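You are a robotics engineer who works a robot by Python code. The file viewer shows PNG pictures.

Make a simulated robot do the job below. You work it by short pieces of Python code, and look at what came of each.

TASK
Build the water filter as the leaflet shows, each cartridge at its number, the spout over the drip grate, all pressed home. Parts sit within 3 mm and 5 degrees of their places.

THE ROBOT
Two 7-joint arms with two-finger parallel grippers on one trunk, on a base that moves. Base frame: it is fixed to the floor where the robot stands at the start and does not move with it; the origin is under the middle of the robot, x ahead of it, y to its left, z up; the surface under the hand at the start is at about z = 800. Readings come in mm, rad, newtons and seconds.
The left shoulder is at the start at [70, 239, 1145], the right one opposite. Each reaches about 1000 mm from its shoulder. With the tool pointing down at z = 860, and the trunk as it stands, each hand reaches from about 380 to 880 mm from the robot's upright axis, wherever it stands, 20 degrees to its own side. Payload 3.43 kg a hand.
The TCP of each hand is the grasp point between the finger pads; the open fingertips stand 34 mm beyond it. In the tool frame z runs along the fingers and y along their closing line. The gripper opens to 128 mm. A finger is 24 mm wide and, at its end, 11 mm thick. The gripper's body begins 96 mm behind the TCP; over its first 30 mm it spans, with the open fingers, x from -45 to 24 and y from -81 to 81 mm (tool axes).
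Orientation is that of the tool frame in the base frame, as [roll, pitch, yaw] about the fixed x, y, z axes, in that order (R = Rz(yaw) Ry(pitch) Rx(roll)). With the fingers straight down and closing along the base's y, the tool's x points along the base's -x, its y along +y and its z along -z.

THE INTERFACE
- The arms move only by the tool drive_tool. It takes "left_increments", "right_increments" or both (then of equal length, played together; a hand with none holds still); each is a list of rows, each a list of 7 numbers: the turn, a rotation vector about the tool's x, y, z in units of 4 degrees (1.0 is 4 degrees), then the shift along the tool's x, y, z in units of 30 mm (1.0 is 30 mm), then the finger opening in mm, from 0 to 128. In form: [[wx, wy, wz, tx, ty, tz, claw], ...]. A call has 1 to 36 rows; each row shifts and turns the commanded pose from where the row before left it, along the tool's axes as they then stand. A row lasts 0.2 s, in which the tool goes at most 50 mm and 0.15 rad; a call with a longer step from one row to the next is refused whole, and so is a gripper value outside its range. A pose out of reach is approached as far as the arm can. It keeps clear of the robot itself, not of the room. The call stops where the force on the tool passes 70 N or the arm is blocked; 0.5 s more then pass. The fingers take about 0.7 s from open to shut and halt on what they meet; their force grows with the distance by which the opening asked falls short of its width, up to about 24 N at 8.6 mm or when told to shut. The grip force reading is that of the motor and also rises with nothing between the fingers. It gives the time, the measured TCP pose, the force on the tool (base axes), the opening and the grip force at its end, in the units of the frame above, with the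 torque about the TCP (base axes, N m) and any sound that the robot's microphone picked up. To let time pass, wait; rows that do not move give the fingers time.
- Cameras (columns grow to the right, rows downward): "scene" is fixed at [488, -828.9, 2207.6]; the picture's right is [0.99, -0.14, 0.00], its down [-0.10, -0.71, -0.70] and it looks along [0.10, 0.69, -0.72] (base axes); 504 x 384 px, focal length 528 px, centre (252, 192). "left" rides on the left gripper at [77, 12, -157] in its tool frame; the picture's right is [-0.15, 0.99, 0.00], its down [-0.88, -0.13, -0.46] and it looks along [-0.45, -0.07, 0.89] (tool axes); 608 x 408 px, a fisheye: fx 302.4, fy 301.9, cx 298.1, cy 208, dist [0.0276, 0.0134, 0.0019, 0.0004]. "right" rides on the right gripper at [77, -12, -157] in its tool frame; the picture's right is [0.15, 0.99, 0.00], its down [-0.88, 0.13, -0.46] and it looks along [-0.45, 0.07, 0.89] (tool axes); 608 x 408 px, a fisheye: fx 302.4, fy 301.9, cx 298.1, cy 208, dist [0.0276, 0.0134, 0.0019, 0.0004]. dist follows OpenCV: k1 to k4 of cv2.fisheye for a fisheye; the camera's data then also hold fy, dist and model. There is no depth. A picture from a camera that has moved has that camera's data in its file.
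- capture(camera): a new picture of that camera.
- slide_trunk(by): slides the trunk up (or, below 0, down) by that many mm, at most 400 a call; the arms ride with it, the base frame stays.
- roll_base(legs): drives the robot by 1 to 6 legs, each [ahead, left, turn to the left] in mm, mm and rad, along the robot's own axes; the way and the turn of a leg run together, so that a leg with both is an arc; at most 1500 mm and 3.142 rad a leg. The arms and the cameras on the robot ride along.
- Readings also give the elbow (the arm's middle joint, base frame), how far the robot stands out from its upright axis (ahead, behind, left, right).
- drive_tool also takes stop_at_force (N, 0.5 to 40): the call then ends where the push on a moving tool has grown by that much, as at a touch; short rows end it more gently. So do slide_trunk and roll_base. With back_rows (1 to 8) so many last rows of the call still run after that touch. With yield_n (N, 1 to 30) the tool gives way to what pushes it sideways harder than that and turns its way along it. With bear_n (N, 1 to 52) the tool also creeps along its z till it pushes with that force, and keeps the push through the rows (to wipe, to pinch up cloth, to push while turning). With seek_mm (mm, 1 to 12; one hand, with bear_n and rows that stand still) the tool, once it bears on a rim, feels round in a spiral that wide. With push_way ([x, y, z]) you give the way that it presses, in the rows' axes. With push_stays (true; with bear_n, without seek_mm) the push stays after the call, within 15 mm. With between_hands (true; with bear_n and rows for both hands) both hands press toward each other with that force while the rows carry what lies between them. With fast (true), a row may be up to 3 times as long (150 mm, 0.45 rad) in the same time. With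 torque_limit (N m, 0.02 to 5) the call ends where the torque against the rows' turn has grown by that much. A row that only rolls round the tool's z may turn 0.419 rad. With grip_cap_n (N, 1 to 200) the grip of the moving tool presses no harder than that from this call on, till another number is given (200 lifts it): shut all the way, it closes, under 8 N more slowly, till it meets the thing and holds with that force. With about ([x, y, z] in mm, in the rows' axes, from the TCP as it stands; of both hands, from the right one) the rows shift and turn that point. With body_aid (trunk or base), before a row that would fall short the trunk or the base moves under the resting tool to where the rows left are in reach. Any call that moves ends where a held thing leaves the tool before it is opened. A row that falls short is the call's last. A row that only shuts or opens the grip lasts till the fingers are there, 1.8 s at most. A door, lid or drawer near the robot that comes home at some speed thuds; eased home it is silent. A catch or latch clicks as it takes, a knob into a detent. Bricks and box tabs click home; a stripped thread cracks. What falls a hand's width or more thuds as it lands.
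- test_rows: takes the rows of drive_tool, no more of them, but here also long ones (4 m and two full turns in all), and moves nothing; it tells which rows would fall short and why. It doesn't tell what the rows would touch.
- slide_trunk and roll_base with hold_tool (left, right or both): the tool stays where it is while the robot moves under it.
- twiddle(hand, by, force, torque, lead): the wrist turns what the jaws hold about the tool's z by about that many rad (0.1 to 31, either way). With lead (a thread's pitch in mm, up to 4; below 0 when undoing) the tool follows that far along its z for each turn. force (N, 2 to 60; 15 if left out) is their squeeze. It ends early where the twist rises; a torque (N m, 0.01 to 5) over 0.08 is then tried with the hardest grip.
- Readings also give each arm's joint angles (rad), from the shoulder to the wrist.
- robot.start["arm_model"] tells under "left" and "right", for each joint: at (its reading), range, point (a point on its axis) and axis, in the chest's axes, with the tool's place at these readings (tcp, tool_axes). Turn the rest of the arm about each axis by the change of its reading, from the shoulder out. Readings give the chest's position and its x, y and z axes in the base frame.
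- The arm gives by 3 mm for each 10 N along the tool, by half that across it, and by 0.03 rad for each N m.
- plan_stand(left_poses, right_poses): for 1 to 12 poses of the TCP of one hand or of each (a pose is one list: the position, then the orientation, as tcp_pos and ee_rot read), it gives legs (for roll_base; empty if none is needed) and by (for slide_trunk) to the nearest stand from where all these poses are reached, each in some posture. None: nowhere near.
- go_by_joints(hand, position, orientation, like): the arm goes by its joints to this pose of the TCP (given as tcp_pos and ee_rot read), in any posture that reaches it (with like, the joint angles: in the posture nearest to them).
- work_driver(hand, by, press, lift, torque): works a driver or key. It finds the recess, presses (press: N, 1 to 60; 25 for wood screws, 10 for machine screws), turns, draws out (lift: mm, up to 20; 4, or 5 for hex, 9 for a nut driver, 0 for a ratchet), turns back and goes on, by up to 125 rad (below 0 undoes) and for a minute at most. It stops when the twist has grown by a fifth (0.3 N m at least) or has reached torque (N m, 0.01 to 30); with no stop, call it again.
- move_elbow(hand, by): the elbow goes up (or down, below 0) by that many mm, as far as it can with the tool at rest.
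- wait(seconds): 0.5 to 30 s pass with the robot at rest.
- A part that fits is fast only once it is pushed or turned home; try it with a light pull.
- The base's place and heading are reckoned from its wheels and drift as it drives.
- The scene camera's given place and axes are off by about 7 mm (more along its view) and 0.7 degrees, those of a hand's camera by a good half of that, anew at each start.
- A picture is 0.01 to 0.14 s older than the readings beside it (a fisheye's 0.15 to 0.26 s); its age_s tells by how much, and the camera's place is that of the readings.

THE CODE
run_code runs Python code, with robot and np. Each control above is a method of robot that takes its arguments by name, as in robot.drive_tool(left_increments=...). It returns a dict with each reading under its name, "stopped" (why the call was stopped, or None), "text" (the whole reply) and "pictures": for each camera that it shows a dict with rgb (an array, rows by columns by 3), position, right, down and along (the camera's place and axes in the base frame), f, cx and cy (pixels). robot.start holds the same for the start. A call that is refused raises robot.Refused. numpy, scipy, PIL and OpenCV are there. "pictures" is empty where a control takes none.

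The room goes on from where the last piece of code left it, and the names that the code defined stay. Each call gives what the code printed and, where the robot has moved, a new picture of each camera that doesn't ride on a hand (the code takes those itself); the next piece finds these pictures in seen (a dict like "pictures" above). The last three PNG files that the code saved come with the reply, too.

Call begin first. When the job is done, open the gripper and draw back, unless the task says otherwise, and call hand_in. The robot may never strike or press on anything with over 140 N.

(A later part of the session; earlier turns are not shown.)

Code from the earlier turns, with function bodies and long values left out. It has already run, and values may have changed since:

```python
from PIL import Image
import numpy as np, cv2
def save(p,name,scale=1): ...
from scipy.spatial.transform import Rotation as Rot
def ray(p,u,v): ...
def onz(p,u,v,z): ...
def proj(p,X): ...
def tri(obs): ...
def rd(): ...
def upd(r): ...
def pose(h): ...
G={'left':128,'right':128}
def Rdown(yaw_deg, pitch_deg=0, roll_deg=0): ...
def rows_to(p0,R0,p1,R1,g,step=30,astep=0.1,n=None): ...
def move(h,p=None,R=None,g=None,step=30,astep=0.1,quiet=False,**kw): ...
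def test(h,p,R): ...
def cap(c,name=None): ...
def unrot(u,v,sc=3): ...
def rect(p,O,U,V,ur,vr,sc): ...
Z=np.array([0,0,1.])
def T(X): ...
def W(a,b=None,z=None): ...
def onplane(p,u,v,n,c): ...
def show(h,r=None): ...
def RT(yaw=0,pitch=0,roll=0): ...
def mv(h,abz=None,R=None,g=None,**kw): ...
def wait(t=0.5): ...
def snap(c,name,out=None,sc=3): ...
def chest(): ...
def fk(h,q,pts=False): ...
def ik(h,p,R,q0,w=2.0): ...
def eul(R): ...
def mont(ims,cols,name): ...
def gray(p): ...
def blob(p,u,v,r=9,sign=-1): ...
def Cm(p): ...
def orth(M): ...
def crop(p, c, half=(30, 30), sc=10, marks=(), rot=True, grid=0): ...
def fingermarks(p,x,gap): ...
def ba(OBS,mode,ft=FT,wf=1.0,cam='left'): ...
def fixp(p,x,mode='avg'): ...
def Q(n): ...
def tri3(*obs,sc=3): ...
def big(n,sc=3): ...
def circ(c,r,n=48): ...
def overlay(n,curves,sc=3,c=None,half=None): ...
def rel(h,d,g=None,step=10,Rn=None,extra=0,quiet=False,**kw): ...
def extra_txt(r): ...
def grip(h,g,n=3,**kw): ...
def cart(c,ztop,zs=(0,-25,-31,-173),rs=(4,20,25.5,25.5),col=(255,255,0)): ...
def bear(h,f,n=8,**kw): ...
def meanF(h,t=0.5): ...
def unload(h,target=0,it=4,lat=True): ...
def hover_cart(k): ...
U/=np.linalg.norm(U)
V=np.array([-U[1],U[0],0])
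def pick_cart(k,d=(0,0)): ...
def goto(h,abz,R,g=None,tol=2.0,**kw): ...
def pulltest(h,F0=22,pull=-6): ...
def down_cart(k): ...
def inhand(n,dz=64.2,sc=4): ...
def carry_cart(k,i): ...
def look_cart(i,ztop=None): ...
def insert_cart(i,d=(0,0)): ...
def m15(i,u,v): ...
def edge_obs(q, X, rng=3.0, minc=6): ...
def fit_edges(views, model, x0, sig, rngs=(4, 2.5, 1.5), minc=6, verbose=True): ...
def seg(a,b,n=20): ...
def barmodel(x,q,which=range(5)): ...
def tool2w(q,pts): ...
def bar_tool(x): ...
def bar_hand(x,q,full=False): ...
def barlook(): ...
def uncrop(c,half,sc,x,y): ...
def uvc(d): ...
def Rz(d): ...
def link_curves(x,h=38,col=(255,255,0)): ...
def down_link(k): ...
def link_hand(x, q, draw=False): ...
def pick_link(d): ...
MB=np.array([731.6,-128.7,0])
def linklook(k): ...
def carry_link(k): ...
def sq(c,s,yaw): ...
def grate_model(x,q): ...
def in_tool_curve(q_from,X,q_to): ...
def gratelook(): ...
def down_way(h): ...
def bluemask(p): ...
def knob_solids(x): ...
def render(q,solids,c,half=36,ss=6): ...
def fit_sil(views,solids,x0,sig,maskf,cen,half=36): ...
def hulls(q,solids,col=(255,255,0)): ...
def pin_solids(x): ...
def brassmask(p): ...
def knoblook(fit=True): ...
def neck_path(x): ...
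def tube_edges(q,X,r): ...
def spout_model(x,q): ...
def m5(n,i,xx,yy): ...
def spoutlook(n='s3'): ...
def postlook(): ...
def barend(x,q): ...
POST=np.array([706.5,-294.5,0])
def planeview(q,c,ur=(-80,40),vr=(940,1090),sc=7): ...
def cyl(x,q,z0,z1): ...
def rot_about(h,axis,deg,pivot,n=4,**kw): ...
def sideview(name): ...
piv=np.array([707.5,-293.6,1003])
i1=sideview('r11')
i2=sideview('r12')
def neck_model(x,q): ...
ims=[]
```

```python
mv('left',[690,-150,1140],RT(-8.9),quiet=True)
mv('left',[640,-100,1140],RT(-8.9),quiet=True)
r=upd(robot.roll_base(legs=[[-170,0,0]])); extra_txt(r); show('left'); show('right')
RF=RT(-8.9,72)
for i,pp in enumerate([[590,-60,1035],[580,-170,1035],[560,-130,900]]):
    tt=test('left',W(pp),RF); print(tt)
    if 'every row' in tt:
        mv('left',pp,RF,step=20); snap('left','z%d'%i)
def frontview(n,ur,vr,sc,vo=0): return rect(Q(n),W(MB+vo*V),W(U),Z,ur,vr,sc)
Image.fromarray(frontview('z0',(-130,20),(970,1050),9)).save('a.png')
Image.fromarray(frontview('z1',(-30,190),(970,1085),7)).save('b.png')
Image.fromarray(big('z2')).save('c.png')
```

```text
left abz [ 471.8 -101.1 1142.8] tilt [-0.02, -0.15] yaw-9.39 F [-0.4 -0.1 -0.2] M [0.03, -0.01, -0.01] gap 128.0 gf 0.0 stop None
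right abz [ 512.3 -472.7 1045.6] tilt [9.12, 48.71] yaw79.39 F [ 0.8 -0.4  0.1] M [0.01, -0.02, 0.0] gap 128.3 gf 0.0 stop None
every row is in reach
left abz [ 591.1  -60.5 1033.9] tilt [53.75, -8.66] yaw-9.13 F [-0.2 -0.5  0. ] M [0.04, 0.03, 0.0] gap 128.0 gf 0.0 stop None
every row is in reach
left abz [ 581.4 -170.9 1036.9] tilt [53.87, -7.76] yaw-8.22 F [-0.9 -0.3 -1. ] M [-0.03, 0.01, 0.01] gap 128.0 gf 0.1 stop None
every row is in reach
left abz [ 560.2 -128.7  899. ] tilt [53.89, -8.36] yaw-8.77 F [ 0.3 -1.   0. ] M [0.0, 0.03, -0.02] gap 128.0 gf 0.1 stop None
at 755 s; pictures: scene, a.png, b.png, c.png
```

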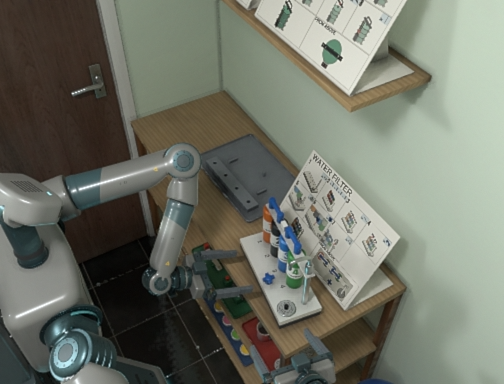

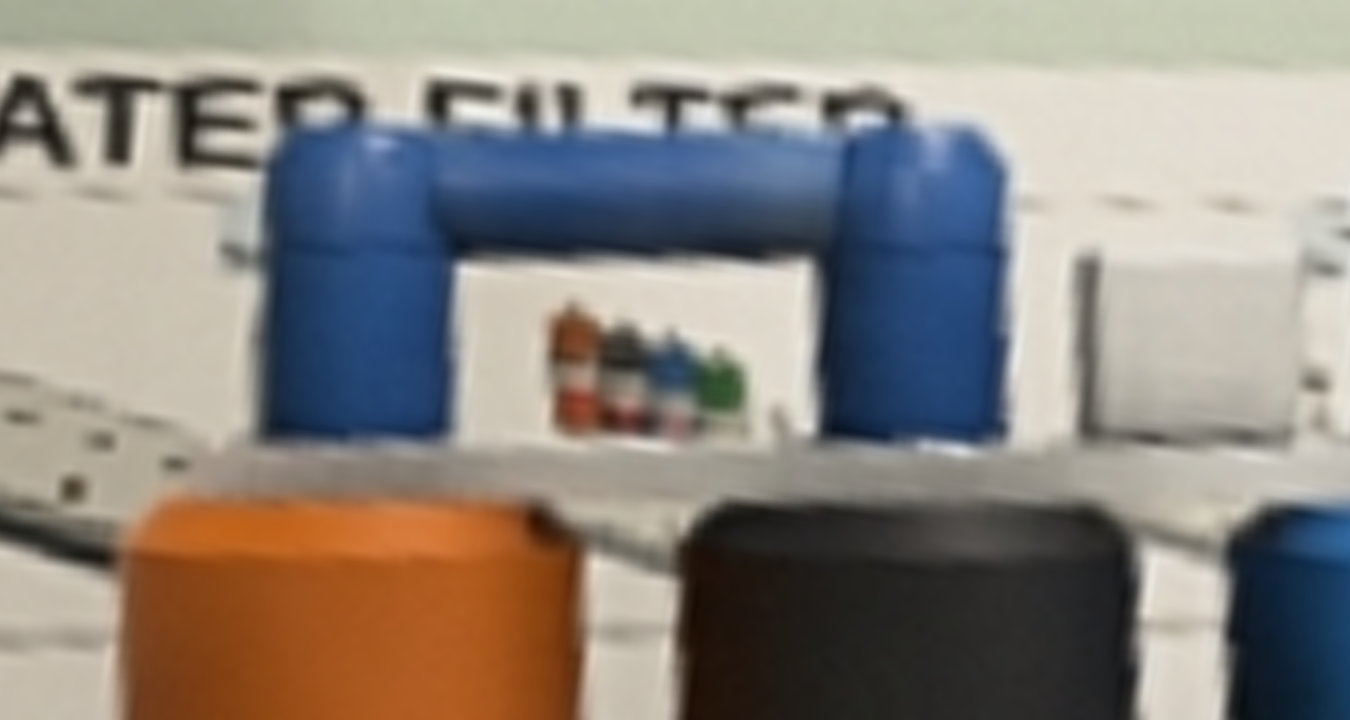

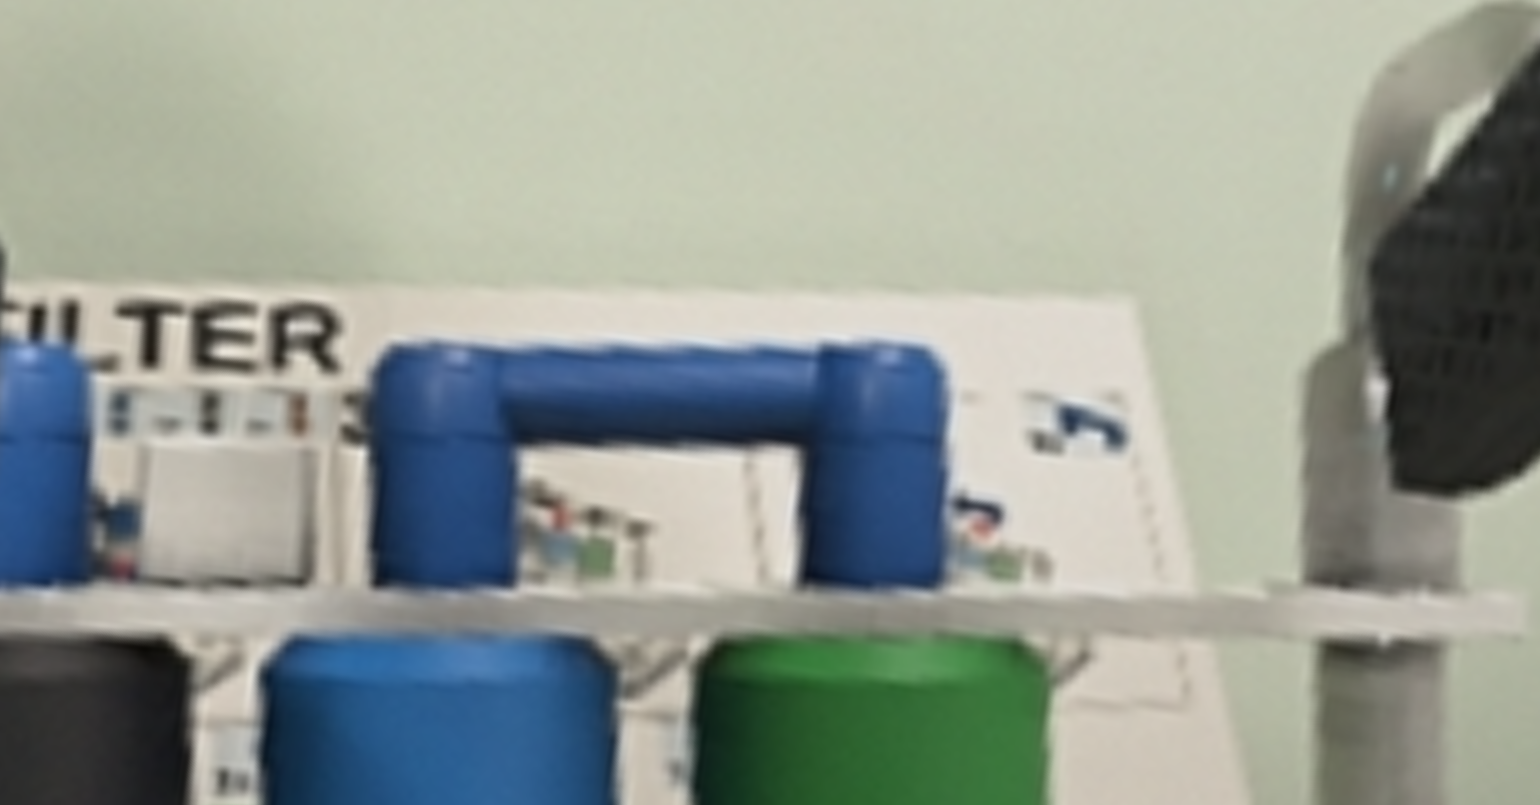

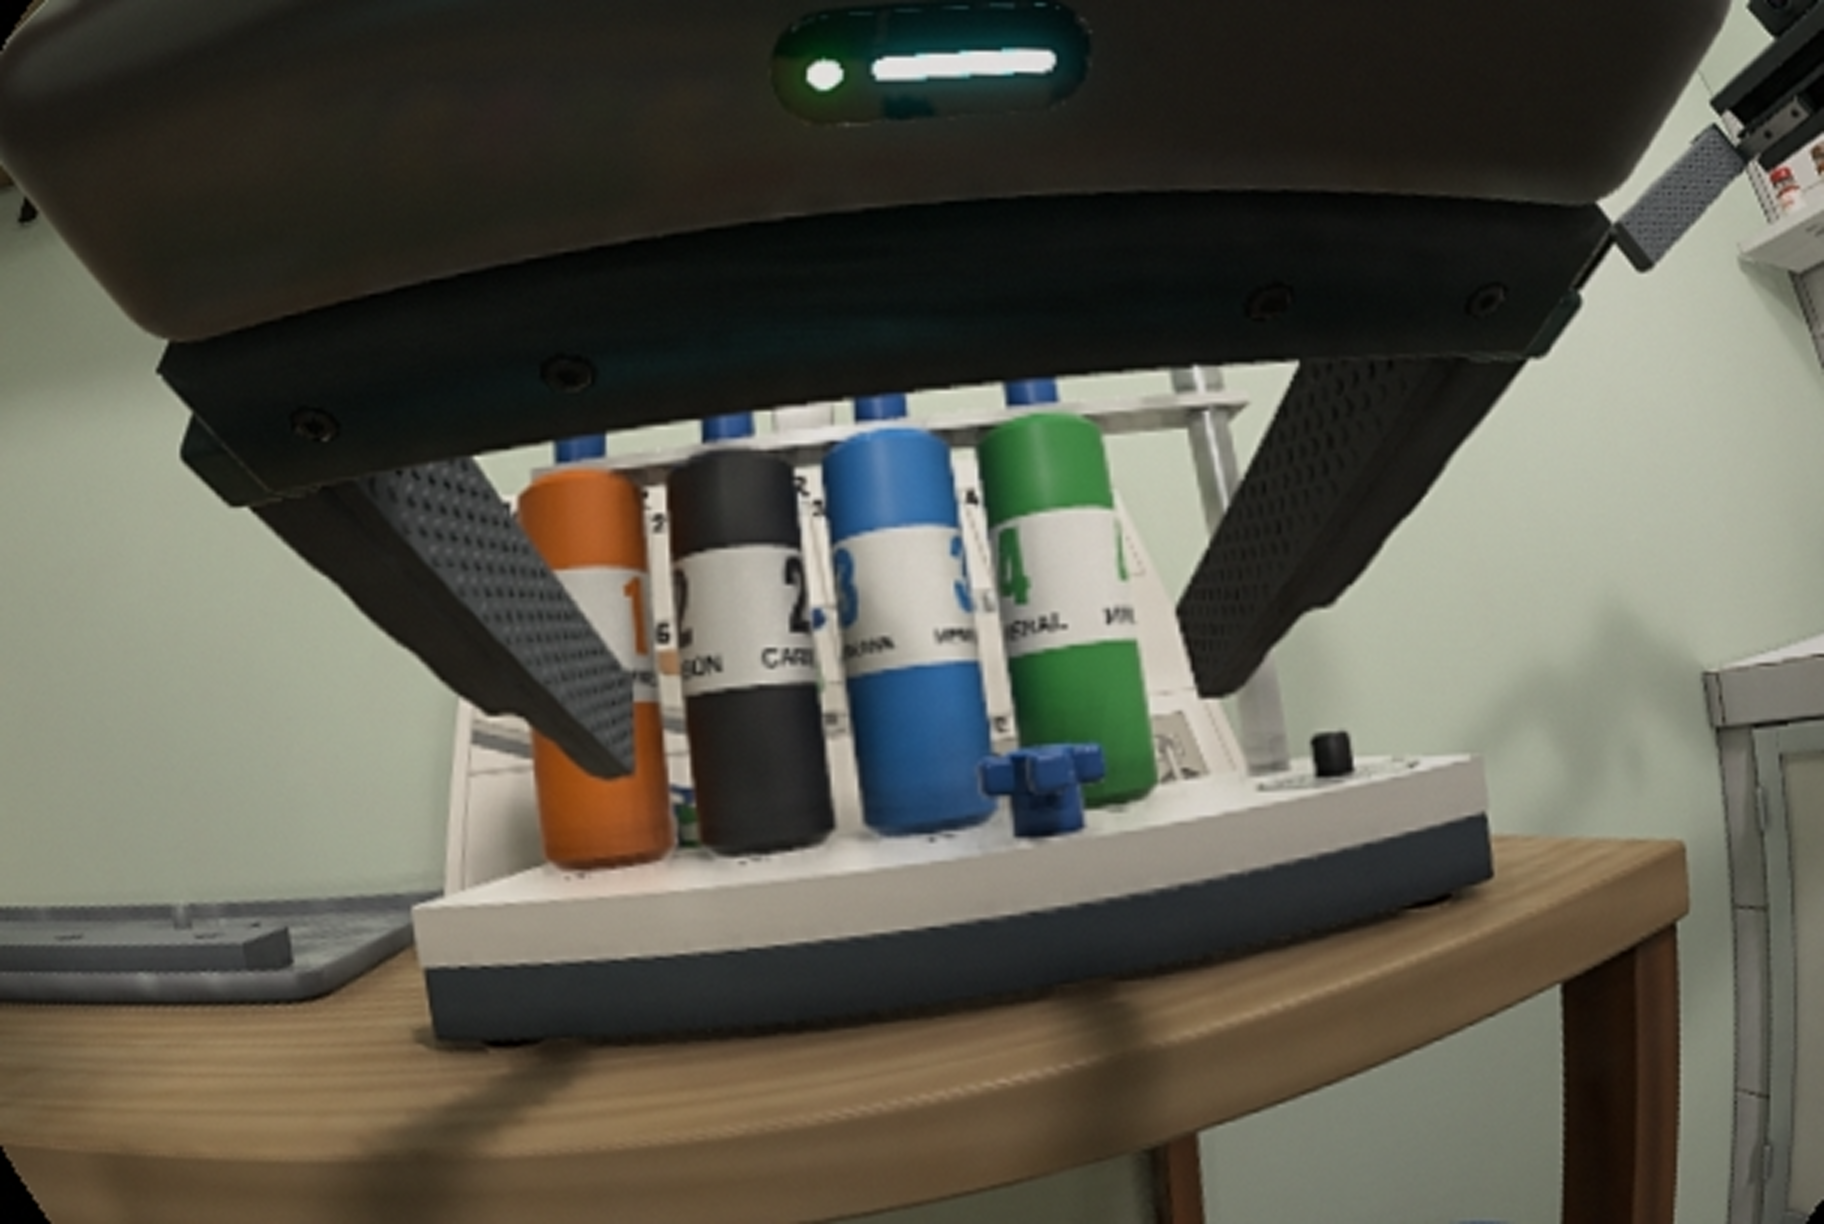

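```python
mv('left',[500,-120,1060],RT(-8.9,50),step=20)
wait(3)
snap('left','zz','a.png',2.5); save(cap('scene'),'b.png',2); show('left'); show('right')
```

```text
left abz [ 498.3 -118.4 1059.6] tilt [43.58, -6.69] yaw-8.93 F [-0.4  1.5  0.2] M [-0.02, 0.03, 0.02] gap 128.0 gf 0.0 stop None
left abz [ 498.3 -118.2 1059.6] tilt [43.69, -6.69] yaw-8.94 F [-0.1  0.2  0.6] M [-0.01, -0.02, 0.01] gap 128.0 gf 0.0 stop None
right abz [ 513.3 -473.8 1045. ] tilt [8.83, 48.79] yaw79.63 F [ 0.3  0.1 -0.1] M [-0.01, 0.01, -0.01] gap 128.3 gf 0.1 stop None
at 761 s; pictures: scene, a.png, b.png
```

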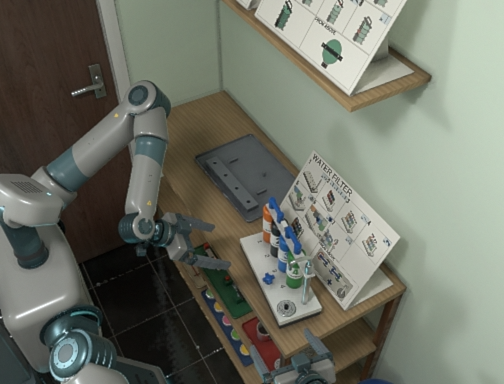

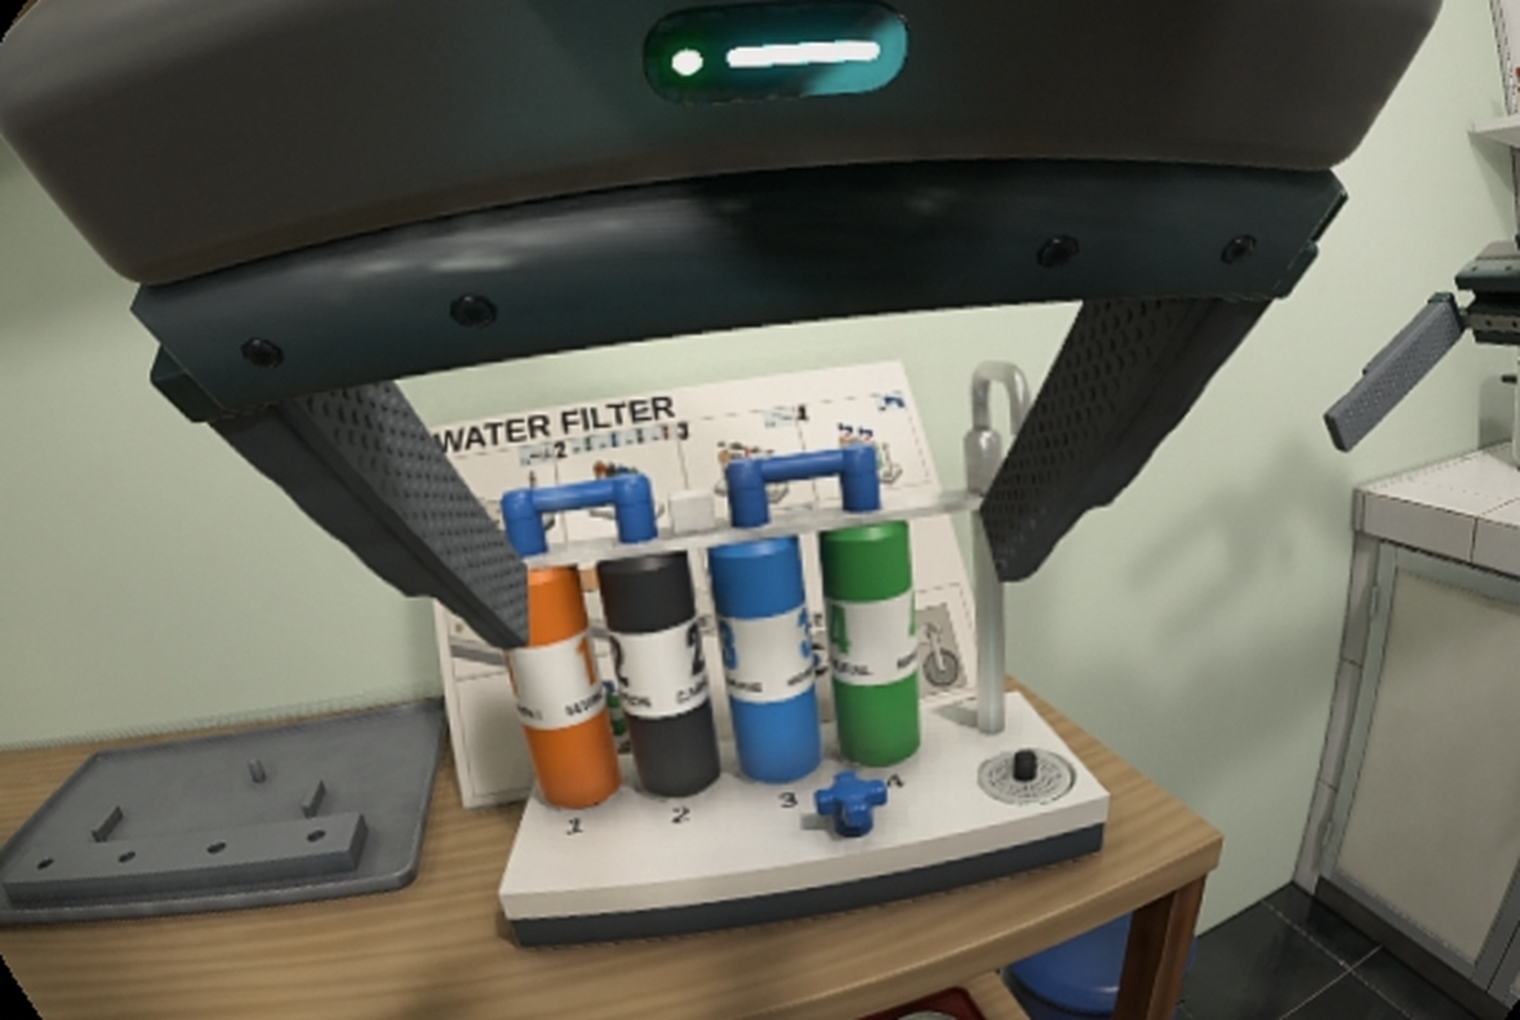

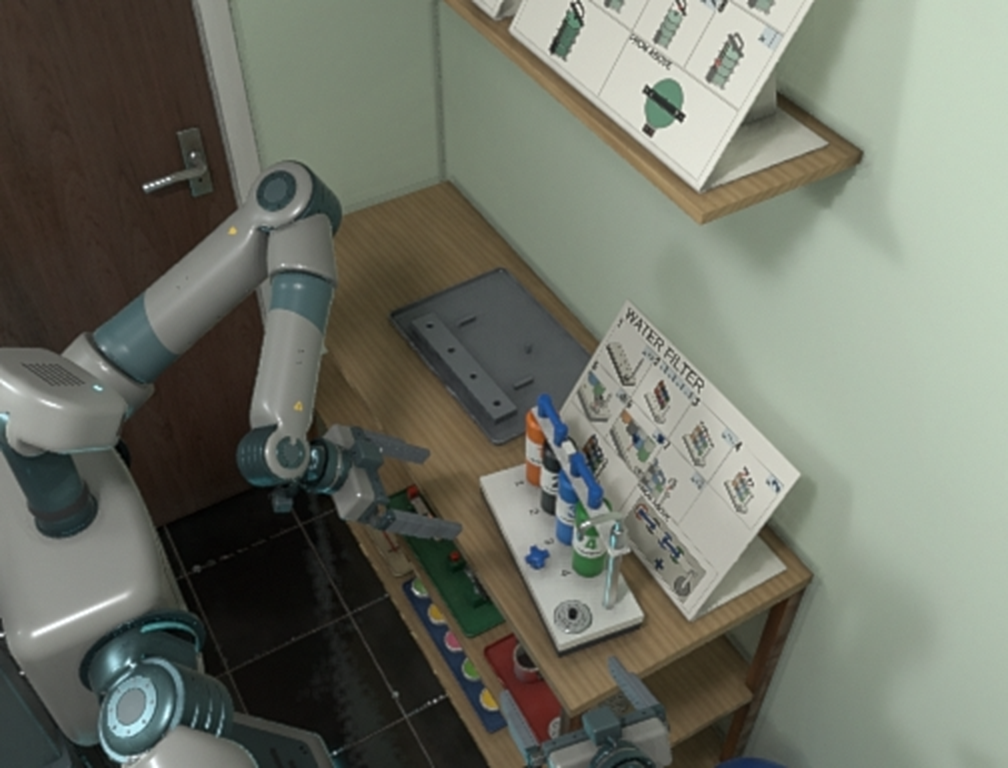

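Request:
hand_in()

```text
Handed in.
```

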